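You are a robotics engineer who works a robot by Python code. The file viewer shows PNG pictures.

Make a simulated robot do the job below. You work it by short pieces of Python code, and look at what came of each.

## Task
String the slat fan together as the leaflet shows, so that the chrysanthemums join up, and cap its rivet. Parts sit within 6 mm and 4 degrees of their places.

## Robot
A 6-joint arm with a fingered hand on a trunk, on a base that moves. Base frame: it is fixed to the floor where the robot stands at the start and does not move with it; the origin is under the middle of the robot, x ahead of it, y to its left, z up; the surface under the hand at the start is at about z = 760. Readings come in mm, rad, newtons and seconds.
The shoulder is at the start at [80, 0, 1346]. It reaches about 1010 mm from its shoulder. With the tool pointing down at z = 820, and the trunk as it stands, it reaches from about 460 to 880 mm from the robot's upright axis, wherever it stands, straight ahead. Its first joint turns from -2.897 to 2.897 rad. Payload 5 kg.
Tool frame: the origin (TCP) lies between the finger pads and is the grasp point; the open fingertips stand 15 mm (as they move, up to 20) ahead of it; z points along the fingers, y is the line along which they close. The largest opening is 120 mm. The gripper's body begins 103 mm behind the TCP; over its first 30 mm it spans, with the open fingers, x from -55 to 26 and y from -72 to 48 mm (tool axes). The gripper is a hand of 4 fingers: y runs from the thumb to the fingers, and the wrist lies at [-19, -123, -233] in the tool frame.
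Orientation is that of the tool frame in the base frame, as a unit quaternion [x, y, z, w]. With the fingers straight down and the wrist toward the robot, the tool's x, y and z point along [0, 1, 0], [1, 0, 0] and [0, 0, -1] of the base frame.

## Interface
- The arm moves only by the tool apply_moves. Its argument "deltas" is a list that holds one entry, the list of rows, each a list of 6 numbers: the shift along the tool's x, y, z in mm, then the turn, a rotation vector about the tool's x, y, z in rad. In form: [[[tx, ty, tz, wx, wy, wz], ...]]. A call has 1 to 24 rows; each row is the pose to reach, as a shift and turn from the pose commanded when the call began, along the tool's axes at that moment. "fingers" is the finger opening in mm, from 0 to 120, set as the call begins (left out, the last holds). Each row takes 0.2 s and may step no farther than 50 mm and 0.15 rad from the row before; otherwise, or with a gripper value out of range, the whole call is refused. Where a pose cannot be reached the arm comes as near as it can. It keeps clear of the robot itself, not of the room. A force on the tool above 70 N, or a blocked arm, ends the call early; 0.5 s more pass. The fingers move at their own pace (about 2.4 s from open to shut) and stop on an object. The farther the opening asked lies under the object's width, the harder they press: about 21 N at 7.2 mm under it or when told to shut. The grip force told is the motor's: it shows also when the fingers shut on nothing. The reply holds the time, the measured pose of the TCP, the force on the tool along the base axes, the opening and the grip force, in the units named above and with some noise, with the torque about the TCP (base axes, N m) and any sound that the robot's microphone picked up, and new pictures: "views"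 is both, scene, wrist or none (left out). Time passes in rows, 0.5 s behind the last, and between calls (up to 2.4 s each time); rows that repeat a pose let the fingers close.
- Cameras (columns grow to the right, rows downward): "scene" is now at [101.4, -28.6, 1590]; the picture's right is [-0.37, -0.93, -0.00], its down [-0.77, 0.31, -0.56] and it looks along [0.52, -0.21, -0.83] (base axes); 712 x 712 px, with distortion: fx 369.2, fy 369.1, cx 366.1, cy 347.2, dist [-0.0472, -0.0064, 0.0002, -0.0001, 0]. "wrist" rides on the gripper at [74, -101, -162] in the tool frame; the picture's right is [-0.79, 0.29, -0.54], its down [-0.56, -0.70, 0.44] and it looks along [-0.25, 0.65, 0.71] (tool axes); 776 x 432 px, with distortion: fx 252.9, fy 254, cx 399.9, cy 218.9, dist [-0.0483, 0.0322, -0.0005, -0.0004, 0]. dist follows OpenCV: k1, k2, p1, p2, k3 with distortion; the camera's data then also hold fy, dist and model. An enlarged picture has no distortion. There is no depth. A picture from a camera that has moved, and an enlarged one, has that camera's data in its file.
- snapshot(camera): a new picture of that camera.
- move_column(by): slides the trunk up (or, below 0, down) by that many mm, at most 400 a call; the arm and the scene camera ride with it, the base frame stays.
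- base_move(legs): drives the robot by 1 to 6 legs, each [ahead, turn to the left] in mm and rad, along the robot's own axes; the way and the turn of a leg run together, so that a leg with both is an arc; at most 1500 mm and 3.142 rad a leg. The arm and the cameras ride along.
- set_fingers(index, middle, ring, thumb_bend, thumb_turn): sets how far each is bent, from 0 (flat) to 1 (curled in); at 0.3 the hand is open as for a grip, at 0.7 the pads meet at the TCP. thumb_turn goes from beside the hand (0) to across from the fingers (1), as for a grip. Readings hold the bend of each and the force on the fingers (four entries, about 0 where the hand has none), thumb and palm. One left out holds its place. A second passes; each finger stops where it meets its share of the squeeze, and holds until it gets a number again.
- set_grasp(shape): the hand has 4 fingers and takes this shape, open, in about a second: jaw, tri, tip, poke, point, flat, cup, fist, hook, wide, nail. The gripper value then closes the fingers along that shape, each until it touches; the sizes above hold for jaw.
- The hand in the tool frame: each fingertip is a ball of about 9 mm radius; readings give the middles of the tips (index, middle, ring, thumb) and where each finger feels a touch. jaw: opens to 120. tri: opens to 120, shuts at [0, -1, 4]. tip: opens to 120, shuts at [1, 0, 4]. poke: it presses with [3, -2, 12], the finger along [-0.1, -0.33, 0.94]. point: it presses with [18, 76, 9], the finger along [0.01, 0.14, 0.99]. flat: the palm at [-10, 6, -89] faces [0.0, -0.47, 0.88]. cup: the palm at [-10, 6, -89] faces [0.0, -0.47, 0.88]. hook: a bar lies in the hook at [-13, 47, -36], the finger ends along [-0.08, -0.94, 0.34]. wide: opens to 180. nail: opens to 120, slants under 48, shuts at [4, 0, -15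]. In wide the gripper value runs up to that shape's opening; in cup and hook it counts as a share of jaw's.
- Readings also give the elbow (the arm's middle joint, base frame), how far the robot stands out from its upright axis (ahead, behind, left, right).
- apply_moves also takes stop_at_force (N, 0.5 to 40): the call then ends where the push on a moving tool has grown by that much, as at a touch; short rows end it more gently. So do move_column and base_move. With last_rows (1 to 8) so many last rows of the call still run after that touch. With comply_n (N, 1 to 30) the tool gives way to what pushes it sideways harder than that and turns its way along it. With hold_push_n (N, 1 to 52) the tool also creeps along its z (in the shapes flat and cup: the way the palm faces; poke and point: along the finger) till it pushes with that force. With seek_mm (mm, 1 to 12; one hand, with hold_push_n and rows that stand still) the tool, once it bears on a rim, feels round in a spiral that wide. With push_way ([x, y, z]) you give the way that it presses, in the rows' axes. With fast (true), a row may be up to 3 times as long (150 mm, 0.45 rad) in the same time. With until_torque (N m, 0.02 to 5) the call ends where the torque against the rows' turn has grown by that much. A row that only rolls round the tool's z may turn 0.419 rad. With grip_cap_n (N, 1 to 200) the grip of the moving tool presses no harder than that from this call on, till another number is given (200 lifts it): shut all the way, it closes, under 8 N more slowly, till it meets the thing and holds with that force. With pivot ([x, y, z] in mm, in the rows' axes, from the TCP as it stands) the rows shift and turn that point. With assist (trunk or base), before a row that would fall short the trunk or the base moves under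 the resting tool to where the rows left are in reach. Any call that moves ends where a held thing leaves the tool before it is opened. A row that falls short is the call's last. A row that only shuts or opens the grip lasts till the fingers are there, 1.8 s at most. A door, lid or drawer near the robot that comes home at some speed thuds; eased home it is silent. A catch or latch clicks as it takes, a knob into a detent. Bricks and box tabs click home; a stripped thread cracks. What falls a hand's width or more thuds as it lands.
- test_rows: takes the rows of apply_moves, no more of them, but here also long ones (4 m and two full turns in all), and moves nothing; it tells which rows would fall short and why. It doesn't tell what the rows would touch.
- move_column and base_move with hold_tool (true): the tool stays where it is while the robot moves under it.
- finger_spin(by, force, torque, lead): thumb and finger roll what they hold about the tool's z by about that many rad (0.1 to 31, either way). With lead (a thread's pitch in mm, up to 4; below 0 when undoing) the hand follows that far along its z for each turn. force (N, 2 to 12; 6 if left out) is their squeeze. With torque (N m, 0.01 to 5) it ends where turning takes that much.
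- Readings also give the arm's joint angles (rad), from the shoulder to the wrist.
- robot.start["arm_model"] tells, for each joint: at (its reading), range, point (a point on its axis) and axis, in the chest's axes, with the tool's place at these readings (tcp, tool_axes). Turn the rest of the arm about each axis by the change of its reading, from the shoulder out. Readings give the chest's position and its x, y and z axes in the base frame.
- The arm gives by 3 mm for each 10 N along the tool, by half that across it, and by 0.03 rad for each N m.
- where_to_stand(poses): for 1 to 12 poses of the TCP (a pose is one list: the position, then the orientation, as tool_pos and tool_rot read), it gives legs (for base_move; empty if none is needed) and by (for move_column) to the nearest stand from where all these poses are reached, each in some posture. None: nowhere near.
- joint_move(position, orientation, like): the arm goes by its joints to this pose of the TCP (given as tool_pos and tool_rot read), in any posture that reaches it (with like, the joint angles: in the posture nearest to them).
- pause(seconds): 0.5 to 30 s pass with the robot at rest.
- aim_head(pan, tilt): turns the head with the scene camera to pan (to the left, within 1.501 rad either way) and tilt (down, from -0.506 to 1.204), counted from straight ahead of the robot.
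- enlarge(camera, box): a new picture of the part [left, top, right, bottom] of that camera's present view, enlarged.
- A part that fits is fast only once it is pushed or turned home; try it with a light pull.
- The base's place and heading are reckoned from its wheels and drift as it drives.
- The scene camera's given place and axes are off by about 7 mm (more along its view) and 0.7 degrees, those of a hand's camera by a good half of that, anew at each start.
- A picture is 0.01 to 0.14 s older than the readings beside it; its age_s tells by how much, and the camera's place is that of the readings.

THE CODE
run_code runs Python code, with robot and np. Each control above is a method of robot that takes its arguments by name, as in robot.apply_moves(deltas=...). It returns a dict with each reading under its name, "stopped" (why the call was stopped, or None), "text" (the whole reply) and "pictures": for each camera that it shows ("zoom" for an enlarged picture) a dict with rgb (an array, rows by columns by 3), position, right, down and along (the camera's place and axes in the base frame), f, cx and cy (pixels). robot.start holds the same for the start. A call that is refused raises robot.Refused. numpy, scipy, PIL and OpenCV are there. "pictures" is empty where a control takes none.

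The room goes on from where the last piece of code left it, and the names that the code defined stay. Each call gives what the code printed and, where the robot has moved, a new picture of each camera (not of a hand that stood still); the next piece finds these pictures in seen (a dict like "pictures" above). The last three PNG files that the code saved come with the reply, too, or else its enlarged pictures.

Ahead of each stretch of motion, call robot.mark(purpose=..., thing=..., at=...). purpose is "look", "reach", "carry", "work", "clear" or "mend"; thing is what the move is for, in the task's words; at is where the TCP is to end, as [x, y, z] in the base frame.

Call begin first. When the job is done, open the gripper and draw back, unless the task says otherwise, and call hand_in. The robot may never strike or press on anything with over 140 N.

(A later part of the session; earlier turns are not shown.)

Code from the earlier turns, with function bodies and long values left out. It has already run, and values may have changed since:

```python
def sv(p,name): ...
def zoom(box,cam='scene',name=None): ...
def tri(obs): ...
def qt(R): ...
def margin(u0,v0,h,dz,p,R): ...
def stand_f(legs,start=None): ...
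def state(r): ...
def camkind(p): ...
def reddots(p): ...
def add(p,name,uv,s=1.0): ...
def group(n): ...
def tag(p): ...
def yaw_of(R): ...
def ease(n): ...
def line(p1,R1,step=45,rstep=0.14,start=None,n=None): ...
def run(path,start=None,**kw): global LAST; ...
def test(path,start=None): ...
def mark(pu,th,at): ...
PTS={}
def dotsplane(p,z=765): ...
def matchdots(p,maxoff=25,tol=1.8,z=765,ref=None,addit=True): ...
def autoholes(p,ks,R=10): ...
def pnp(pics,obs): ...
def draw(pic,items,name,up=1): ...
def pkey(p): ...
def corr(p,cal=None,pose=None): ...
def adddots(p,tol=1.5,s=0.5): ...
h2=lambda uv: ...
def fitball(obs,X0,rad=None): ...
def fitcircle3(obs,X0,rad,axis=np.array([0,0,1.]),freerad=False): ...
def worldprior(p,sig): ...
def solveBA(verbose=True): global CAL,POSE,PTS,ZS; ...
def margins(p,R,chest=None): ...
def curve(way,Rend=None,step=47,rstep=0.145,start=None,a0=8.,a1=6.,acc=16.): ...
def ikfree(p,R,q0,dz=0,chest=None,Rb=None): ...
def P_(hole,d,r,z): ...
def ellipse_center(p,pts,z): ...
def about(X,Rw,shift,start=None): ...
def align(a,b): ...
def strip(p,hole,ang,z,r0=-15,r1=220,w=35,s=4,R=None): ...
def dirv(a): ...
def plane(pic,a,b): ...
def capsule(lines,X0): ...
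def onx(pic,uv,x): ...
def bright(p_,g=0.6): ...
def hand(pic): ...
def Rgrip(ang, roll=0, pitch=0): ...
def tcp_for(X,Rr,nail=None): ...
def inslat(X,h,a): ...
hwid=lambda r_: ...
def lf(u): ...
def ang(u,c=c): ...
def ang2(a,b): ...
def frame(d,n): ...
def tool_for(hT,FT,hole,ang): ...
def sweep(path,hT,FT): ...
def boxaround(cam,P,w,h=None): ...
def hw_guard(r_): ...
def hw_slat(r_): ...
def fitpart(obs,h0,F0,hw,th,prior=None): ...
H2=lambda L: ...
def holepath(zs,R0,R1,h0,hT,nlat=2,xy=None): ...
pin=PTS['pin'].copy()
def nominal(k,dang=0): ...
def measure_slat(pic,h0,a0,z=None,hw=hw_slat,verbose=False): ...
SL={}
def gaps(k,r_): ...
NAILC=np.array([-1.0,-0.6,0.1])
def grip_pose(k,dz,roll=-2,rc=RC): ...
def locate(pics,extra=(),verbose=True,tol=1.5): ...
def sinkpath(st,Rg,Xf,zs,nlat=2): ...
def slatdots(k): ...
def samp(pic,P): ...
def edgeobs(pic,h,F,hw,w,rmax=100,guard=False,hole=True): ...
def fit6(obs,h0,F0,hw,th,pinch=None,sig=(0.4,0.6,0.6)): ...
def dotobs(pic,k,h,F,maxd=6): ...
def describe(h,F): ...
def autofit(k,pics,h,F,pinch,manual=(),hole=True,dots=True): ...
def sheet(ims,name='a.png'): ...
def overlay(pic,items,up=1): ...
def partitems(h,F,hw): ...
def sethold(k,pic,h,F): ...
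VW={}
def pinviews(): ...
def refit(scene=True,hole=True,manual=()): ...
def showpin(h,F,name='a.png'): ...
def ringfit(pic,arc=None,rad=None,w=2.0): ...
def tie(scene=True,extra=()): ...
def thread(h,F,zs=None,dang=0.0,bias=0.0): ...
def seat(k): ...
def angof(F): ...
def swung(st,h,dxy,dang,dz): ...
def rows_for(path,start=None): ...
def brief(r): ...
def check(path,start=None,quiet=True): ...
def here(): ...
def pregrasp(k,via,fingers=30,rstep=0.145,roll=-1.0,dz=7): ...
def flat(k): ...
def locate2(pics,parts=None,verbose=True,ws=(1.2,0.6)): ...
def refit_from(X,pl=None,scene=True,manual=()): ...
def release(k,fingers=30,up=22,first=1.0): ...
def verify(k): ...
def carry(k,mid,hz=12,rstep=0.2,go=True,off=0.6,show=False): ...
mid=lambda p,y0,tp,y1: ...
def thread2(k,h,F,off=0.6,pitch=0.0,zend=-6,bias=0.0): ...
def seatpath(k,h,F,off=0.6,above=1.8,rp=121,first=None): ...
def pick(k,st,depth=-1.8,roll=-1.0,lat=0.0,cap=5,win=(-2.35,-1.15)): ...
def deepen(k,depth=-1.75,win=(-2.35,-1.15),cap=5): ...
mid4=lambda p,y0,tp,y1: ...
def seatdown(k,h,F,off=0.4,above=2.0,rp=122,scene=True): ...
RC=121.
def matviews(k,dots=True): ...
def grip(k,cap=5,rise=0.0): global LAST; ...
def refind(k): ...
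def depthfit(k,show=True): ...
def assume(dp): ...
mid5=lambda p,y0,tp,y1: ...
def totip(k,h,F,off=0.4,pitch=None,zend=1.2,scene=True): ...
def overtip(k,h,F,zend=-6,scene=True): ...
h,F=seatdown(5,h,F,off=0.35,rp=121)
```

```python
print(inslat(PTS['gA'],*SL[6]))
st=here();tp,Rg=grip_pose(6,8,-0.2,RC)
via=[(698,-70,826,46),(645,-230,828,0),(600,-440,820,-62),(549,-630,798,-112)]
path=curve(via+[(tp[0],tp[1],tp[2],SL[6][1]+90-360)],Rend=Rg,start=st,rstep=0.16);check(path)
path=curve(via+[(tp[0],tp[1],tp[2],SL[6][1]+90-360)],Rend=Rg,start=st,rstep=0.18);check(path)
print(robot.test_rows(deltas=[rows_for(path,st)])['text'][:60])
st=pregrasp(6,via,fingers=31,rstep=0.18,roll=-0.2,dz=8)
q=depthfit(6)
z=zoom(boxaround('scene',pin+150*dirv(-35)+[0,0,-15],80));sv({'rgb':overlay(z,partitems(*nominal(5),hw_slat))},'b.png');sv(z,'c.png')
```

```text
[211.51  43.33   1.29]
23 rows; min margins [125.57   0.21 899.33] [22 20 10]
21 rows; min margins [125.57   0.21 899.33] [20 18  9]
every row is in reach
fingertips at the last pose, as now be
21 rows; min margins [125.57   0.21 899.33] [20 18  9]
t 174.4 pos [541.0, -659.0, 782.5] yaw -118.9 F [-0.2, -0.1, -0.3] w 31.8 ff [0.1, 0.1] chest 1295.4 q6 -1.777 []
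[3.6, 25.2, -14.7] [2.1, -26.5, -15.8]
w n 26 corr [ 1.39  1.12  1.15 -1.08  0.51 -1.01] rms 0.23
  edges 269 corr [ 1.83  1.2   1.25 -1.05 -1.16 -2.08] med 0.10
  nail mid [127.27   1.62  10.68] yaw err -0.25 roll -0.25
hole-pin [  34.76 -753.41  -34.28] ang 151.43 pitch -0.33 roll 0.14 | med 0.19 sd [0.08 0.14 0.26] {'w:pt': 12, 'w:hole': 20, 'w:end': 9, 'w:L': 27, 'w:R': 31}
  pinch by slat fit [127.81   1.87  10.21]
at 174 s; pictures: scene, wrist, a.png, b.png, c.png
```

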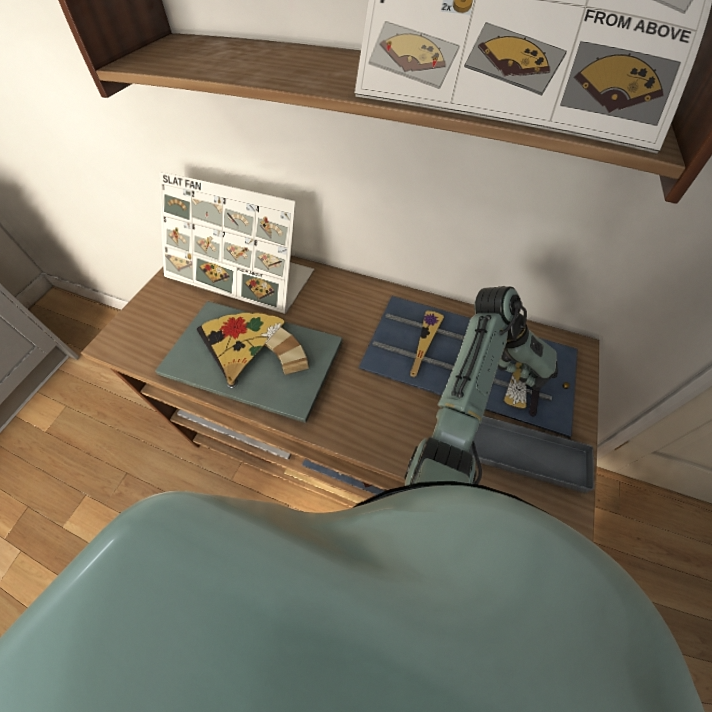

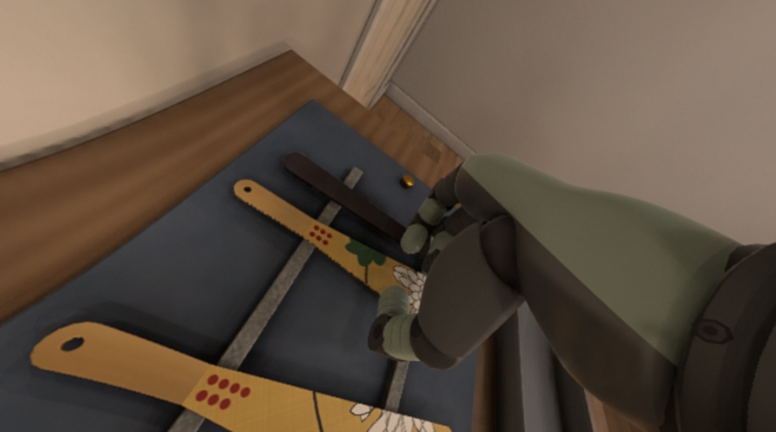

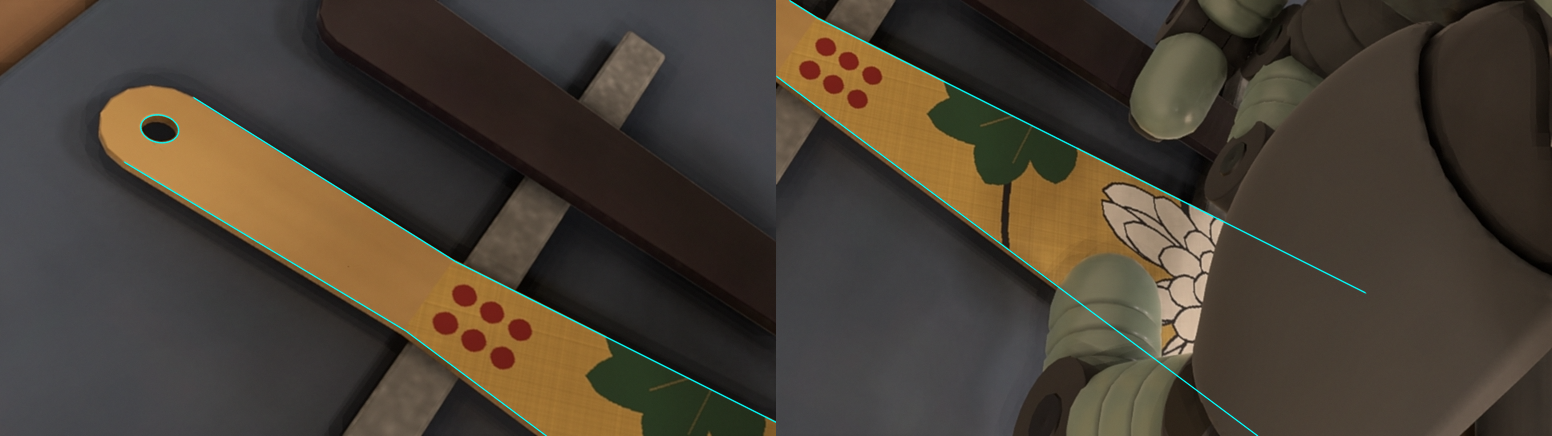

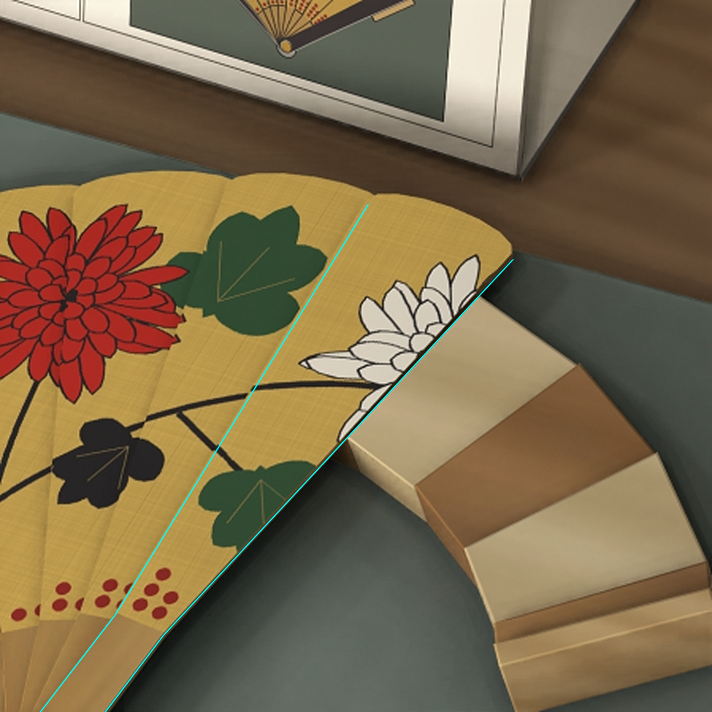

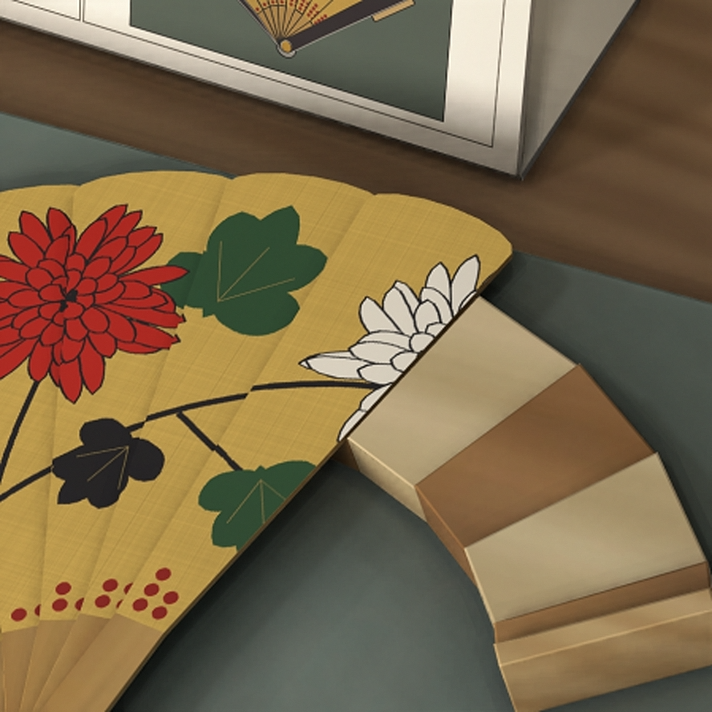

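```python
z=zoom(boxaround('scene',pin+150*dirv(-15)+[0,0,-15],120));ZF=z
def tipr(pic,k,hw=hw_slat):
    h,F=nominal(k);out=[]
    for y in (-12,-6,0,6,12):
        rs=np.arange(195,212,0.05);P=h+np.outer(rs,F[:,0])+y*F[:,1];v,uv,ok=samp(pic,P[None]);v=v[0]
        d=np.linalg.norm(v-v[:20].mean(0),axis=1);j=np.argmax(d>0.5*d[-20:].mean());out.append(rs[j])
    return np.array(out)
for k in range(1,6): print(k,tipr(z,k))
from PIL import Image
P1=pin+127*dirv(-40)+[0,0,-17];P2=pin+188*dirv(-39.5)+[0,0,-17]
a_=zoom(boxaround('scene',P1,22));b_=zoom(boxaround('scene',P2,22))
sheet([a_['rgb'],b_['rgb']]);sv(z,'b.png')
```

```text
1 [209.4  210.1  210.45 210.15 209.55]
2 [199.9  199.65 210.65 210.35 209.65]
3 [209.05 209.85 210.2  210.05 196.8 ]
4 [209.15 209.9  210.35 195.   209.3 ]
5 [209.4  210.35 210.55 210.4  209.95]
at 174 s; pictures: a.png, b.png
```

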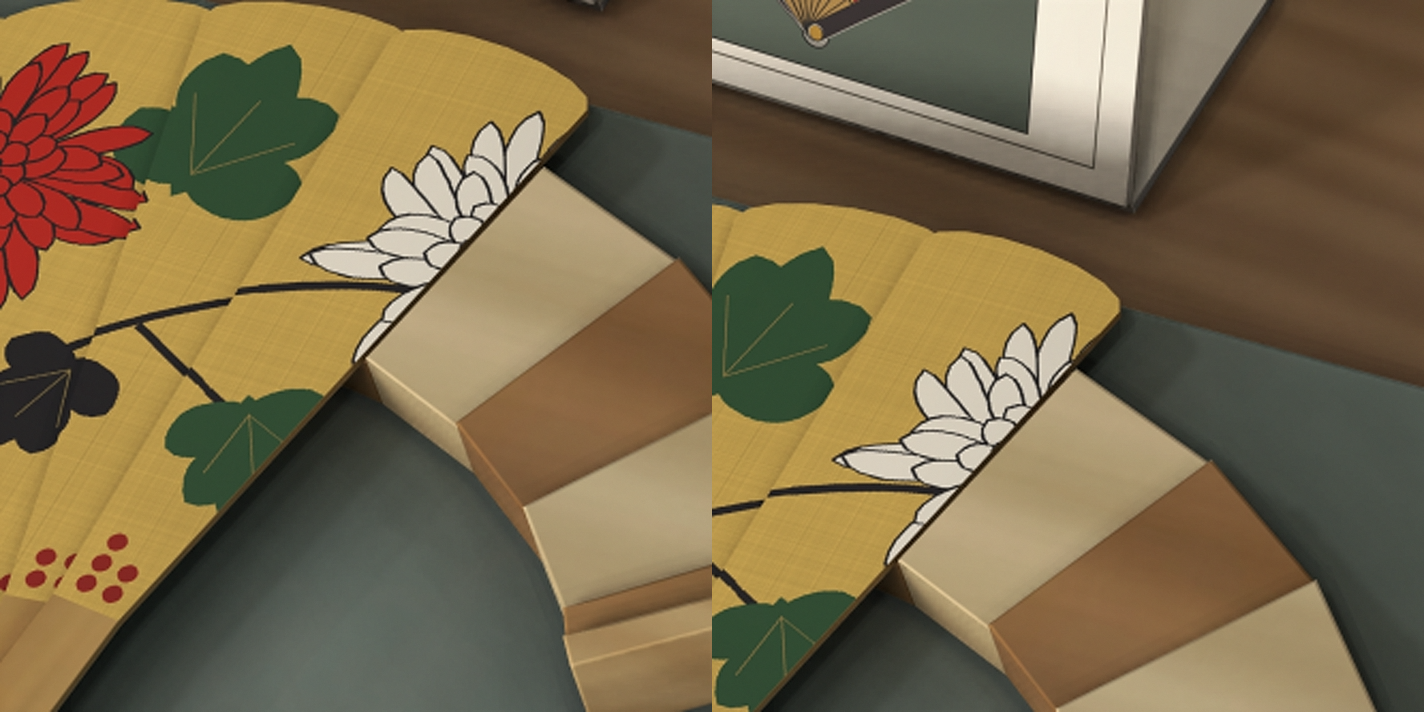

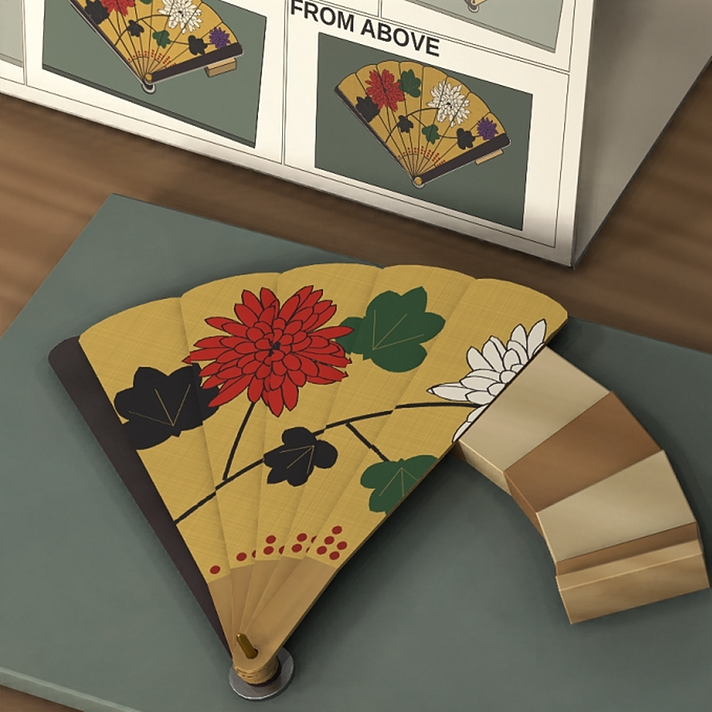

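```python
def sink(k,st,q,target=-2.85,roll=-0.2):
    h1,a1=SL[k];qm=inslat(st[0]+st[1]@NAILC,h1,a1);depth=qm[2]-(q[2]-target);z0=qm[2];print('map depth aim',depth)
    zs=[z0-2,(z0+1)/2,3.0,0.7,depth+0.9,depth] if z0>8 else [z0-1.5,3.0,0.7,depth+0.9,depth] if z0>5.5 else [z0-0.5,min(z0-1,2.6),0.7,depth+0.9,depth]
    path=sinkpath(st,Rgrip(a1,roll),h1+(RC-0.3)*dirv(a1),zs,nlat=3 if z0>8 else 2)
    mark('reach','slat %d'%k,path[-1][0]);run(path,start=st,stop_at_force=2.5)
    st=matviews(k,dots=False);q=depthfit(k);return st,q
st,q=sink(6,st,q)
if -3.15<q[2]<-2.3 and abs(q[1])<1.6: st=grip(6)
```

```text
map depth aim -2.386824929725277
t 176.0 pos [547.5, -660.3, 769.7] yaw -118.8 F [0.7, 0.1, 1.5] w 31.9 ff [1.4, 0.0] chest 1295.4 q6 -1.751 ['touch: [[2.8, 35.3, -9.3], -, -, -]']
  edges 254 corr [ 1.86  1.46  0.25  0.38 -1.2  -1.71] med 0.09
  nail mid [120.19   0.29  -1.69] yaw err -0.22 roll 0.17
hole-pin [  34.8  -753.37  -34.33] ang 151.43 pitch -0.26 roll -0.05 | med 0.25 sd [0.09 0.17 0.27] {'w:pt': 12, 'w:hole': 20, 'w:end': 9, 'w:L': 26, 'w:R': 35}
  pinch by slat fit [120.82   0.6   -2.29]
at 176 s; pictures: scene, wrist, a.png
```

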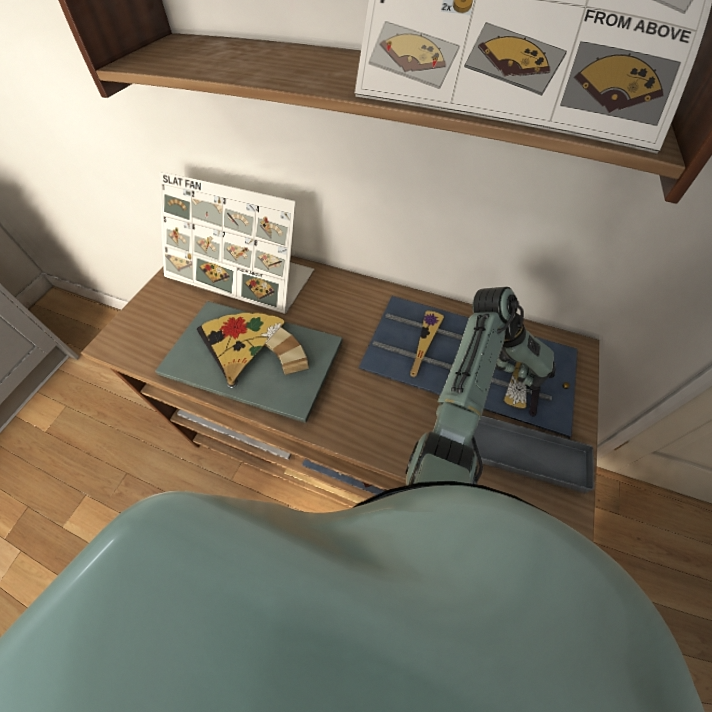

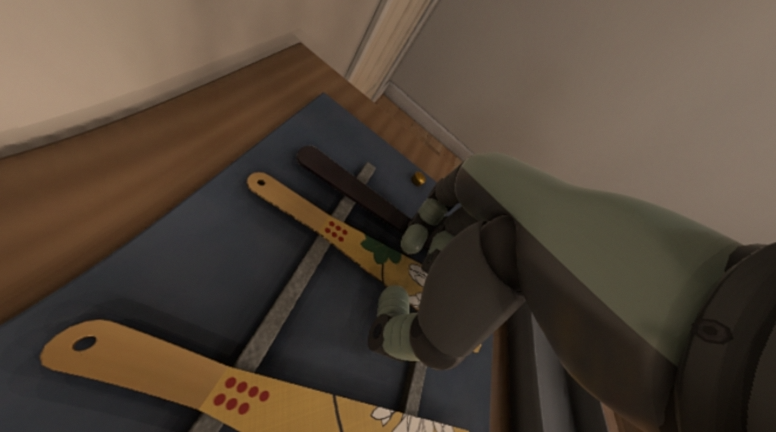

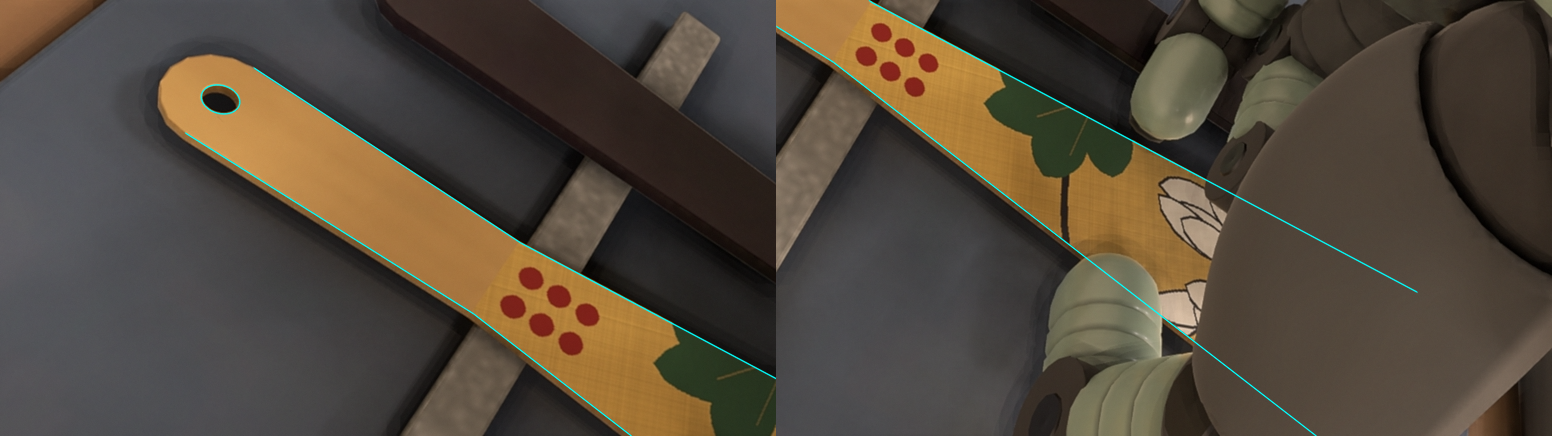

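```python
st=grip(6)
```

```text
t 177.1 pos [547.3, -660.1, 769.6] yaw -118.8 F [-1.1, -0.2, 2.8] w 25.4 ff [5.4, 4.3] chest 1295.4 q6 -1.751 ['mean force: [-0.13, 0.2, 1.98]', 'touch: [[-1.2, 20.1, -7.1], -, -, [-1.7, -17.3, -7.3]]']
[4.2, 22.0, -13.9] [2.6, -23.5, -16.0]
  edges 127 corr [ 1.32  1.43  0.28  0.34 -0.12 -2.83] med 0.08
  nail mid [120.2    0.21  -2.  ] yaw err -0.20 roll 0.18
hole-pin [  35.15 -752.89  -34.59] ang 151.43 pitch -0.27 roll 0.07 | med 0.21 sd [0.08 0.15 0.25] {'w:pt': 12, 'w:hole': 20, 'w:end': 9, 'w:L': 26, 'w:R': 35}
  in hand [118.96  -2.21  -3.22] pinch [120.9    1.09  -2.31]
at 177 s; pictures: scene, wrist, a.png
```

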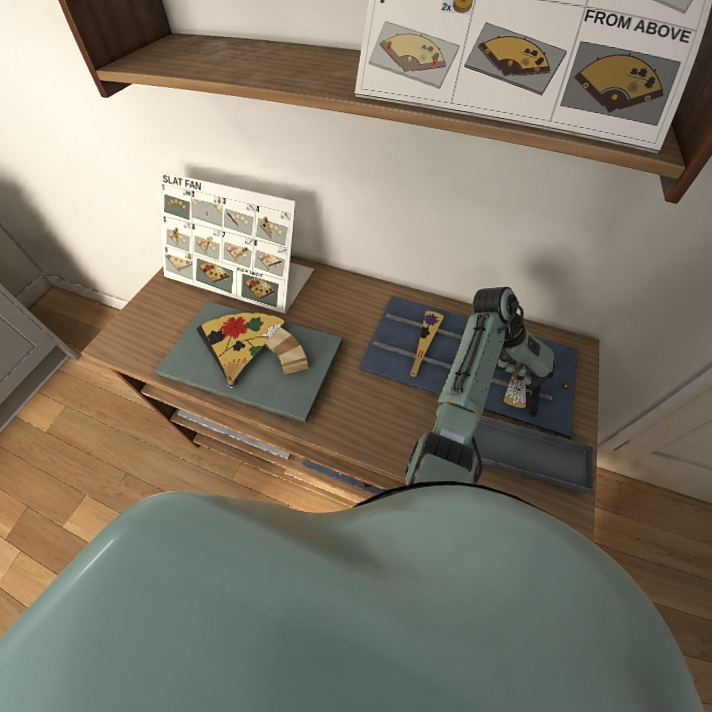

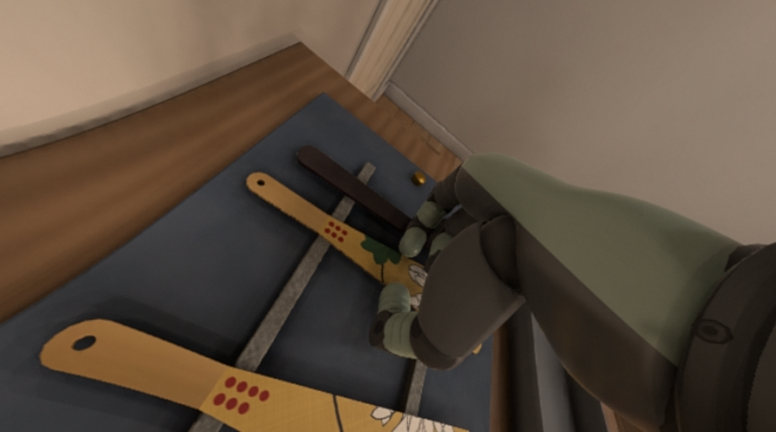

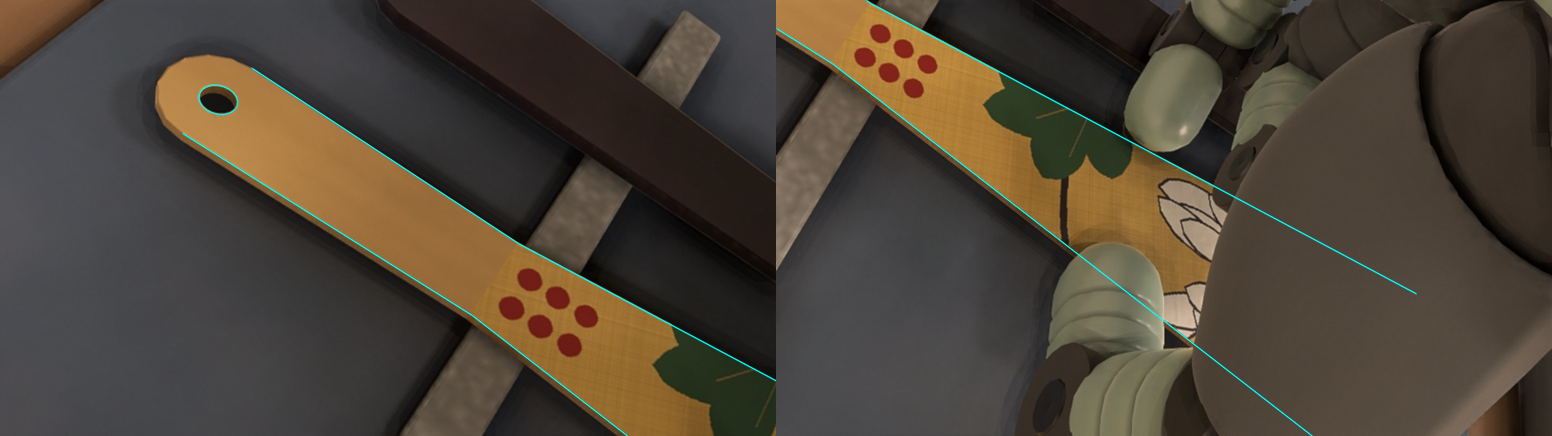

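```python
assume(-3)
mid6=lambda p,y0,tp,y1:[(p[0]+8,p[1]+35,p[2]+42,y0+12),(600,-440,826,-58),(645,-260,832,-2),(682,-110,830,36)]
r=carry(6,mid6,hz=11,rstep=0.17,off=0.3,show=True)
if r: h,F=r
```

```text
assumed [118.59  -2.2   -9.54]
21 rows; min margins [120.96   0.2  899.69] [ 0  1 11]
[[ 543.9 -659.8  778.  -118.8  334.1  906.   786.6  330.5  696.4  774.7]
 [ 545.1 -654.5  798.7 -116.6  324.2  904.6  807.1  328.8  694.9  795.5]
 [ 550.7 -630.1  811.7 -108.5  283.3  896.5  819.8  317.3  689.5  808.8]
 [ 558.9 -596.6  817.2  -98.8  230.4  883.2  824.8  298.8  684.9  814.5]
 [ 568.6 -559.3  820.3  -89.1  174.6  866.2  827.6  275.5  682.2  818. ]
 [ 578.8 -521.   822.5  -79.4  119.3  846.1  829.4  249.7  681.8  820.5]
 [ 588.8 -483.1  824.2  -69.7   66.7  823.5  830.8  222.9  683.5  822.4]
 [ 598.2 -447.   825.7  -60.    18.4  799.   831.9  196.1  687.3  824.2]
 [ 606.6 -414.   827.2  -50.3  -23.7  773.2  833.   170.2  693.   826. ]
 [ 614.4 -383.1  828.6  -40.6  -60.6  746.6  834.   144.2  700.2  827.7]
 [ 621.9 -353.2  829.9  -30.9  -93.   719.4  834.9  116.6  708.3  829.3]
 [ 629.3 -323.3  831.   -21.2 -122.1  692.1  835.6   86.4  716.4  830.7]
 [ 637.  -292.4  831.7  -11.5 -148.8  665.   836.    52.6  724.1  831.7]
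 [ 645.2 -259.2  832.    -1.8 -174.6  638.3  835.9   14.1  730.5  832.3]
 [ 653.6 -224.8  831.9    7.9 -198.3  612.7  835.4  -28.   735.5  832.4]
 [ 662.1 -189.9  831.6   17.6 -220.   589.   834.7  -72.7  738.7  832.4]
 [ 671.4 -152.   831.    27.3 -242.2  567.1  833.8 -122.3  739.4  832.1]
 [ 682.6 -107.7  829.9   36.4 -270.4  547.3  832.3 -179.   736.3  831.3]
 [ 692.1  -71.5  824.2   41.8 -296.4  534.7  826.2 -223.3  731.6  825.8]
 [ 697.7  -51.1  818.7   44.2 -312.5  528.7  820.5 -247.6  728.4  820.5]
 [ 699.2  -45.5  817.1   44.7 -317.2  527.1  818.9 -254.   727.4  818.9]]
t 181.8 pos [701.5, -47.0, 818.5] yaw 44.7 F [0.2, 0.5, 0.4] w 24.6 ff [3.7, 3.6] chest 1295.4 q6 -1.435 ['touch: [[-2.5, 15.9, -7.2], -, -, [-2.0, -16.6, -6.7]]']
  ring a [ 1.88 -0.01] 29 0.05   ring s [-0.19 -0.02] 35 0.05 
hole-pin [ 0.45 -1.8  13.92] ang -45.18 pitch -0.14 roll -0.97 | med 0.22 sd [0.09 0.13 0.23] {'w:pt': 6, 's:pt': 6, 'w:hole': 40, 'w:end': 18, 'w:L': 16, 'w:R': 35, 's:hole': 20, 's:end': 8, 's:R': 19, 's:L': 6}
  in hand [118.45  -3.03 -10.42] was [118.59  -2.2   -9.54] pinch [120.81   2.11  -3.32]
scene crop origin 8 129 pred pin w [427.99 183.9 ] s [268.41 429.49]
at 182 s; pictures: scene, wrist, a.png
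```

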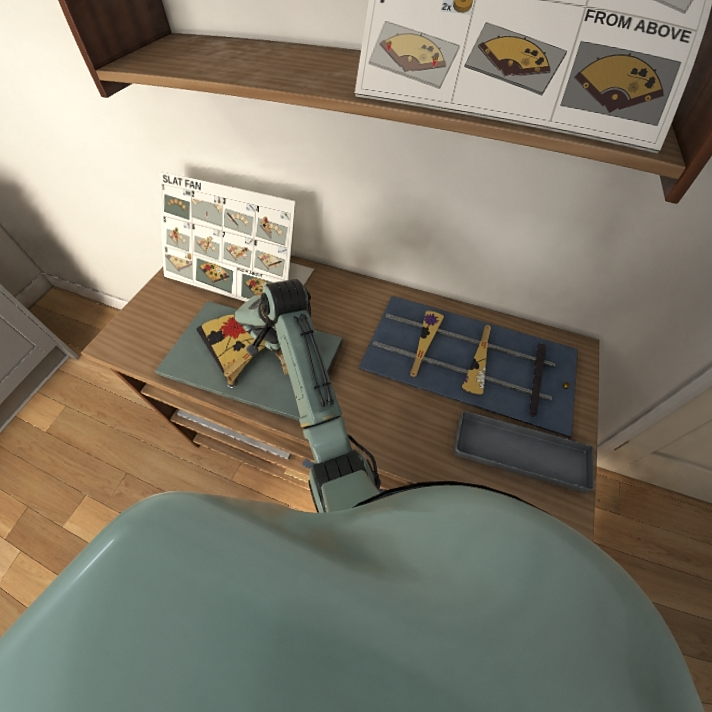

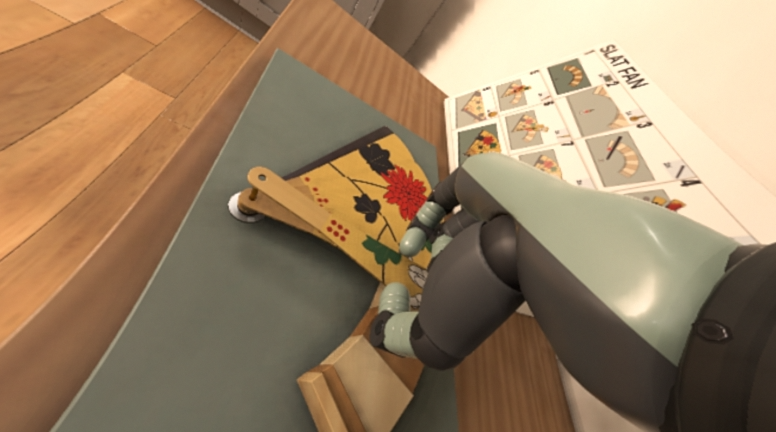

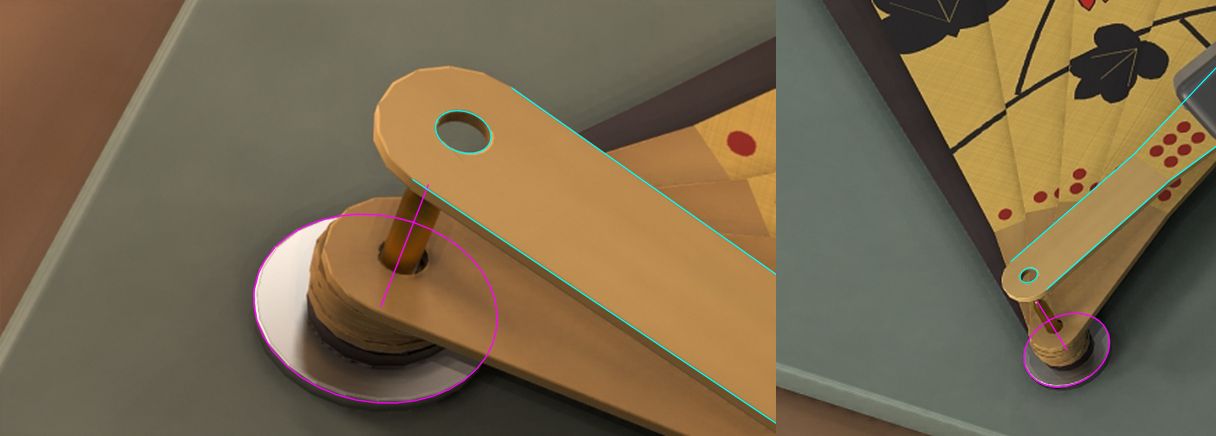

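```python
h,F=totip(6,h,F,off=0.2,zend=0.8)
```

```text
t 183.1 pos [700.2, -44.8, 804.5] yaw 44.6 F [0.0, 0.1, -0.4] w 24.4 ff [3.1, 3.2] chest 1295.4 q6 -1.4 ['touch: [[-1.2, 15.9, -6.2], -, -, [-1.4, -16.8, -6.0]]']
  ring a [1.32 2.01] 30 0.06   ring s [-0.16 -0.06] 35 0.05 
hole-pin [0.36 0.74 1.37] ang -45.42 pitch -0.49 roll -1.00 | med 0.20 sd [0.09 0.13 0.23] {'w:pt': 6, 's:pt': 6, 'w:hole': 40, 'w:end': 18, 'w:L': 20, 'w:R': 34, 's:hole': 20, 's:end': 8, 's:L': 10, 's:R': 19}
  in hand [118.37  -2.7  -11.48] was [118.45  -3.03 -10.42] pinch [120.81   2.43  -3.62]
scene crop origin 8 129 pred pin w [418.8  167.75] s [268.49 429.39]
at 183 s; pictures: scene, wrist, a.png
```

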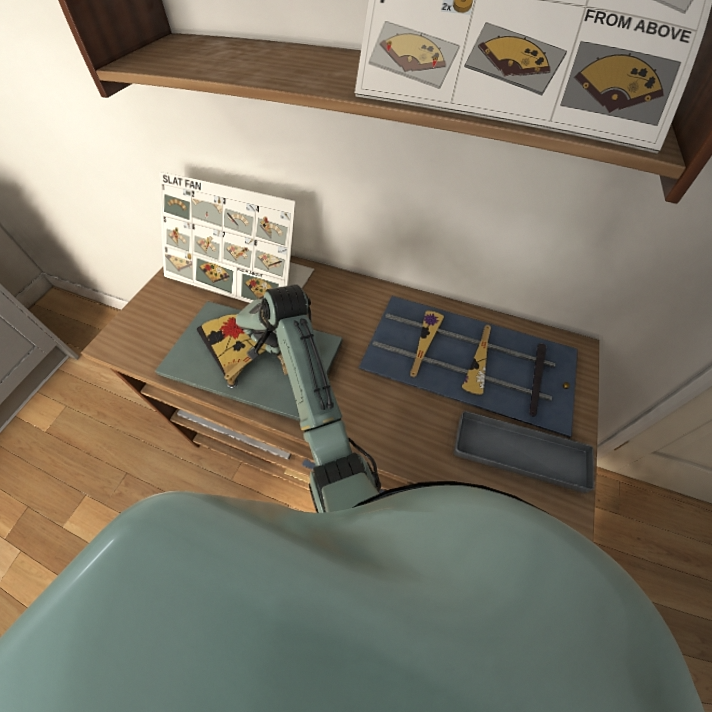

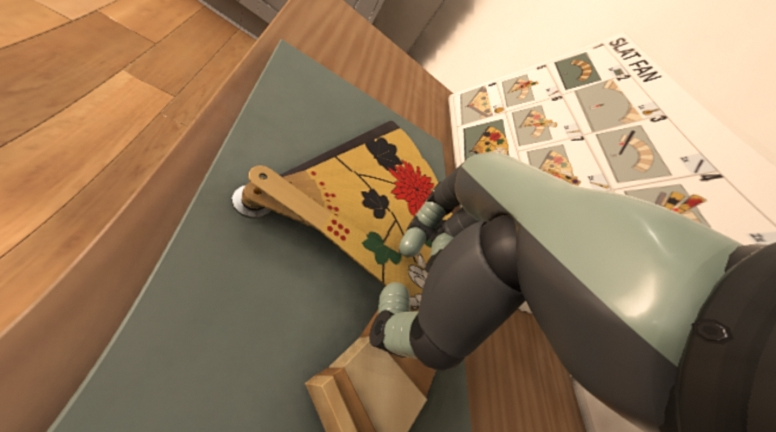

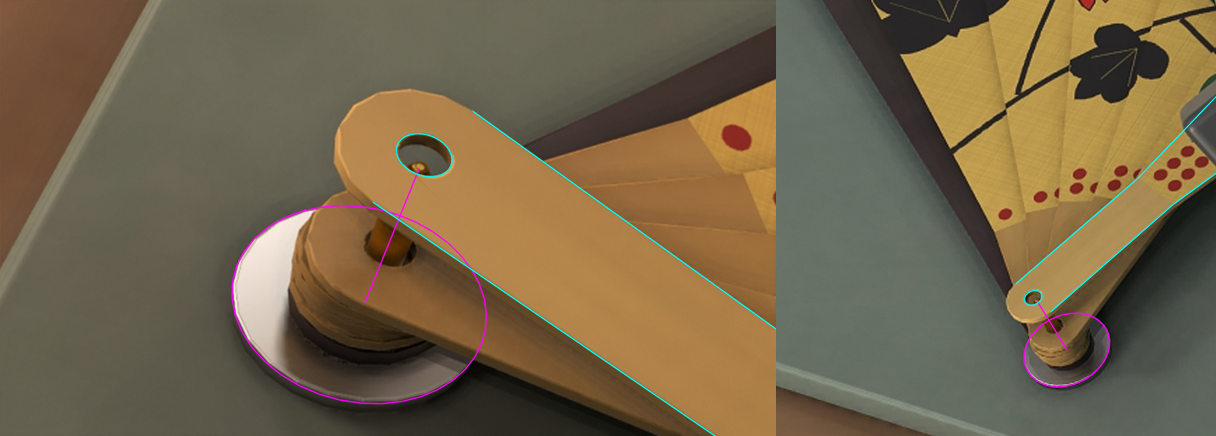

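```python
h,F=overtip(6,h,F)
```

```text
t 184.3 pos [701.1, -45.5, 796.8] yaw 44.7 F [0.4, -0.4, 0.4] w 24.4 ff [3.2, 3.1] chest 1295.4 q6 -1.381 ['touch: [[-2.0, 16.2, -7.0], -, -, [-2.7, -16.4, -6.1]]']
  ring a [0.7 0.9] 28 0.05   ring s [-0.11 -0.09] 35 0.05 
hole-pin [-0.29 -0.21 -5.77] ang -45.58 pitch -0.47 roll -0.30 | med 0.17 sd [0.13 0.13 0.25] {'w:pt': 6, 's:pt': 6, 'w:end': 18, 'w:L': 27, 'w:R': 32, 's:end': 8, 's:L': 15, 's:R': 19}
  in hand [118.48  -2.36 -11.3 ] was [118.37  -2.7  -11.48] pinch [120.9    2.33  -3.67]
scene crop origin 8 129 pred pin w [415.58 169.92] s [268.51 429.34]
at 184 s; pictures: scene, wrist, a.png
```

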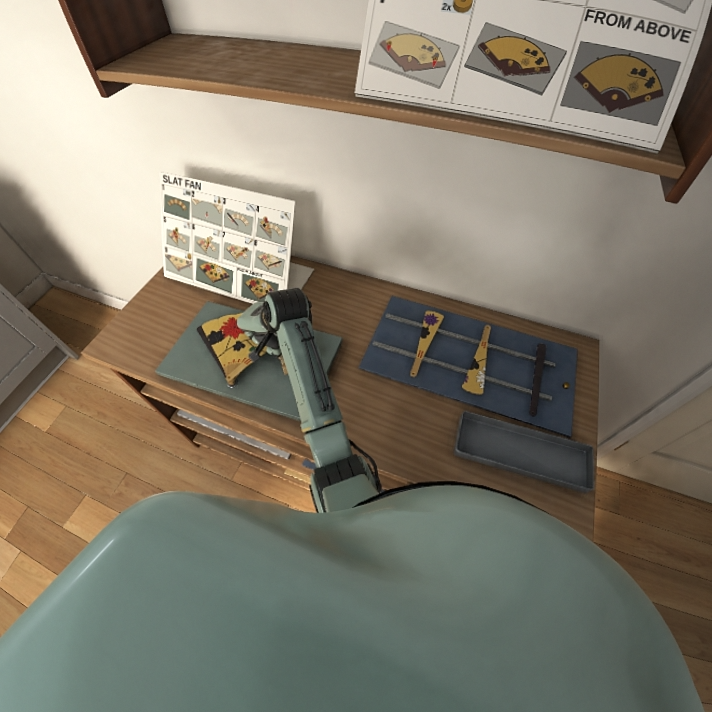

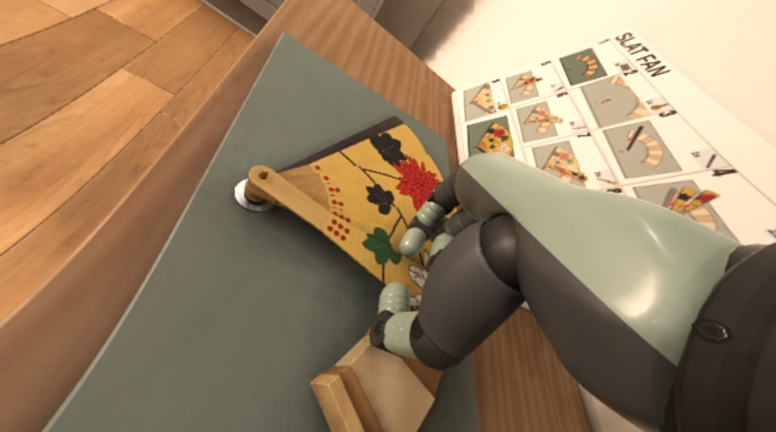

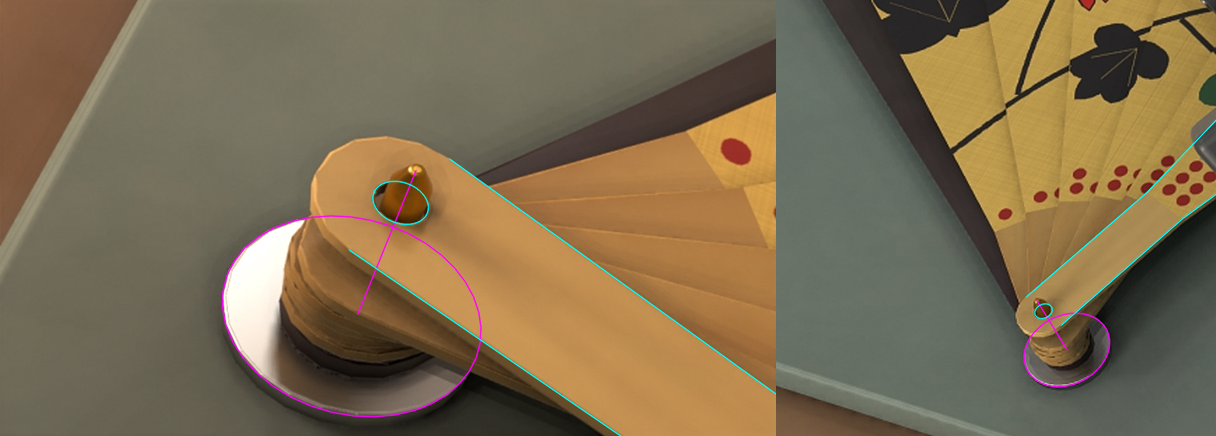

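```python
h,F=seatdown(6,h,F,off=0.15,rp=121,above=2.2)
```

```text
down [1.9 3.9 5.4] dang 0.38
3 rows; min margins [166.94   0.62 932.68] [2 0 2]
t 185.7 pos [701.9, -43.5, 793.1] yaw 45.2 F [0.1, 0.3, 0.5] w 23.0 ff [0.0, 0.1] chest 1295.4 q6 -1.368 ["stopped in row 3: the force on the tool changed by as much as was asked; the commanded pose now lies on the row's line, as far along as the tool got"]
  ring a [ 1.54 -0.38] 28 0.05   ring s [-0.25 -0.16] 35 0.06 
hole-pin [ -0.1   -0.59 -14.19] ang -45.50 pitch 1.06 roll -0.75 | med 0.15 sd [0.13 0.14 0.28] {'w:pt': 6, 's:pt': 6, 'w:end': 15, 'w:L': 21, 'w:R': 30, 's:end': 7, 's:R': 19, 's:L': 9}
  in hand [117.68  -3.73  -8.05] was [118.48  -2.36 -11.3 ] pinch [119.79   4.59  -3.63]
scene crop origin 8 129 pred pin w [425.11 182.27] s [268.52 429.29]
seat -14.394960873868627 pinch above seat 2.4321794401417947
at 186 s; pictures: scene, wrist, a.png
```

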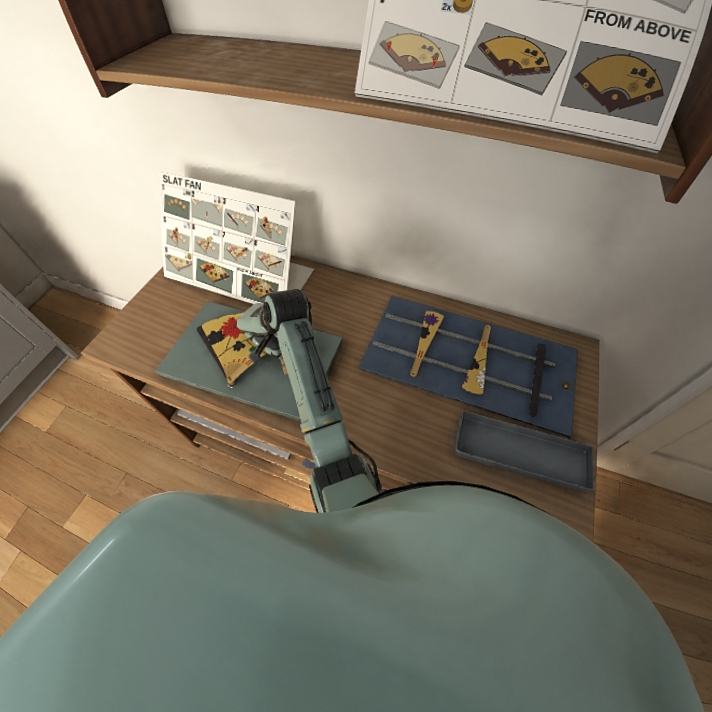

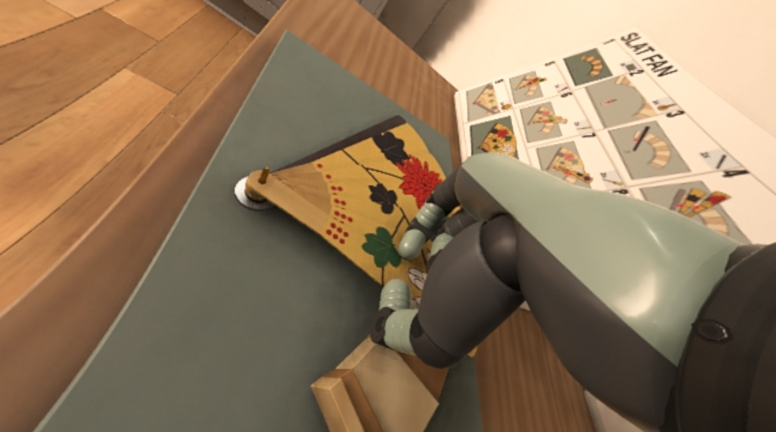

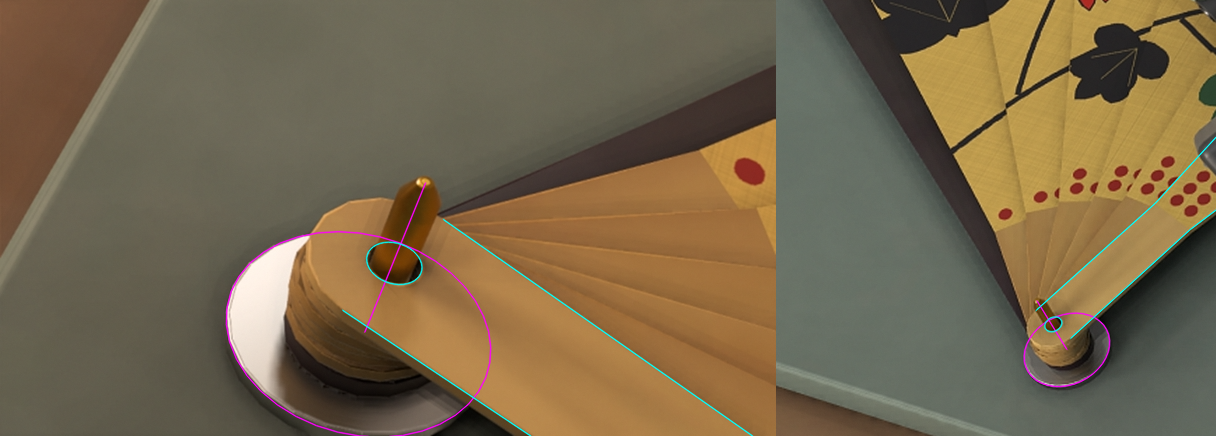

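```python
z0=zoom([345,215,475,335],'wrist');sv({'rgb':overlay(z0,partitems(*nominal(6),hw_slat))},'c.png')
release(6,fingers=31,first=1.5);verify(6)
```

```text
t 187.2 pos [701.1, -44.8, 814.8] yaw 45.2 F [0.2, 0.6, 0.8] w 30.4 ff [0.0, 0.0] chest 1295.4 q6 -1.424 []
  ring a [0.96 0.16] 28 0.06   ring s [-0.28 -0.08] 34 0.06 
hole-pin [ -0.21  -0.53 -13.55] ang -45.82 pitch 1.02 roll -1.04 | med 0.24 sd [0.26 0.24 0.57] {'w:pt': 6, 's:pt': 6, 'w:end': 9, 'w:L': 13, 'w:R': 25, 's:end': 7, 's:R': 25, 's:L': 9}
  nominal z -14.394960873868627 ang -45.35
at 187 s; pictures: scene, wrist, c.png, a.png, b.png
```

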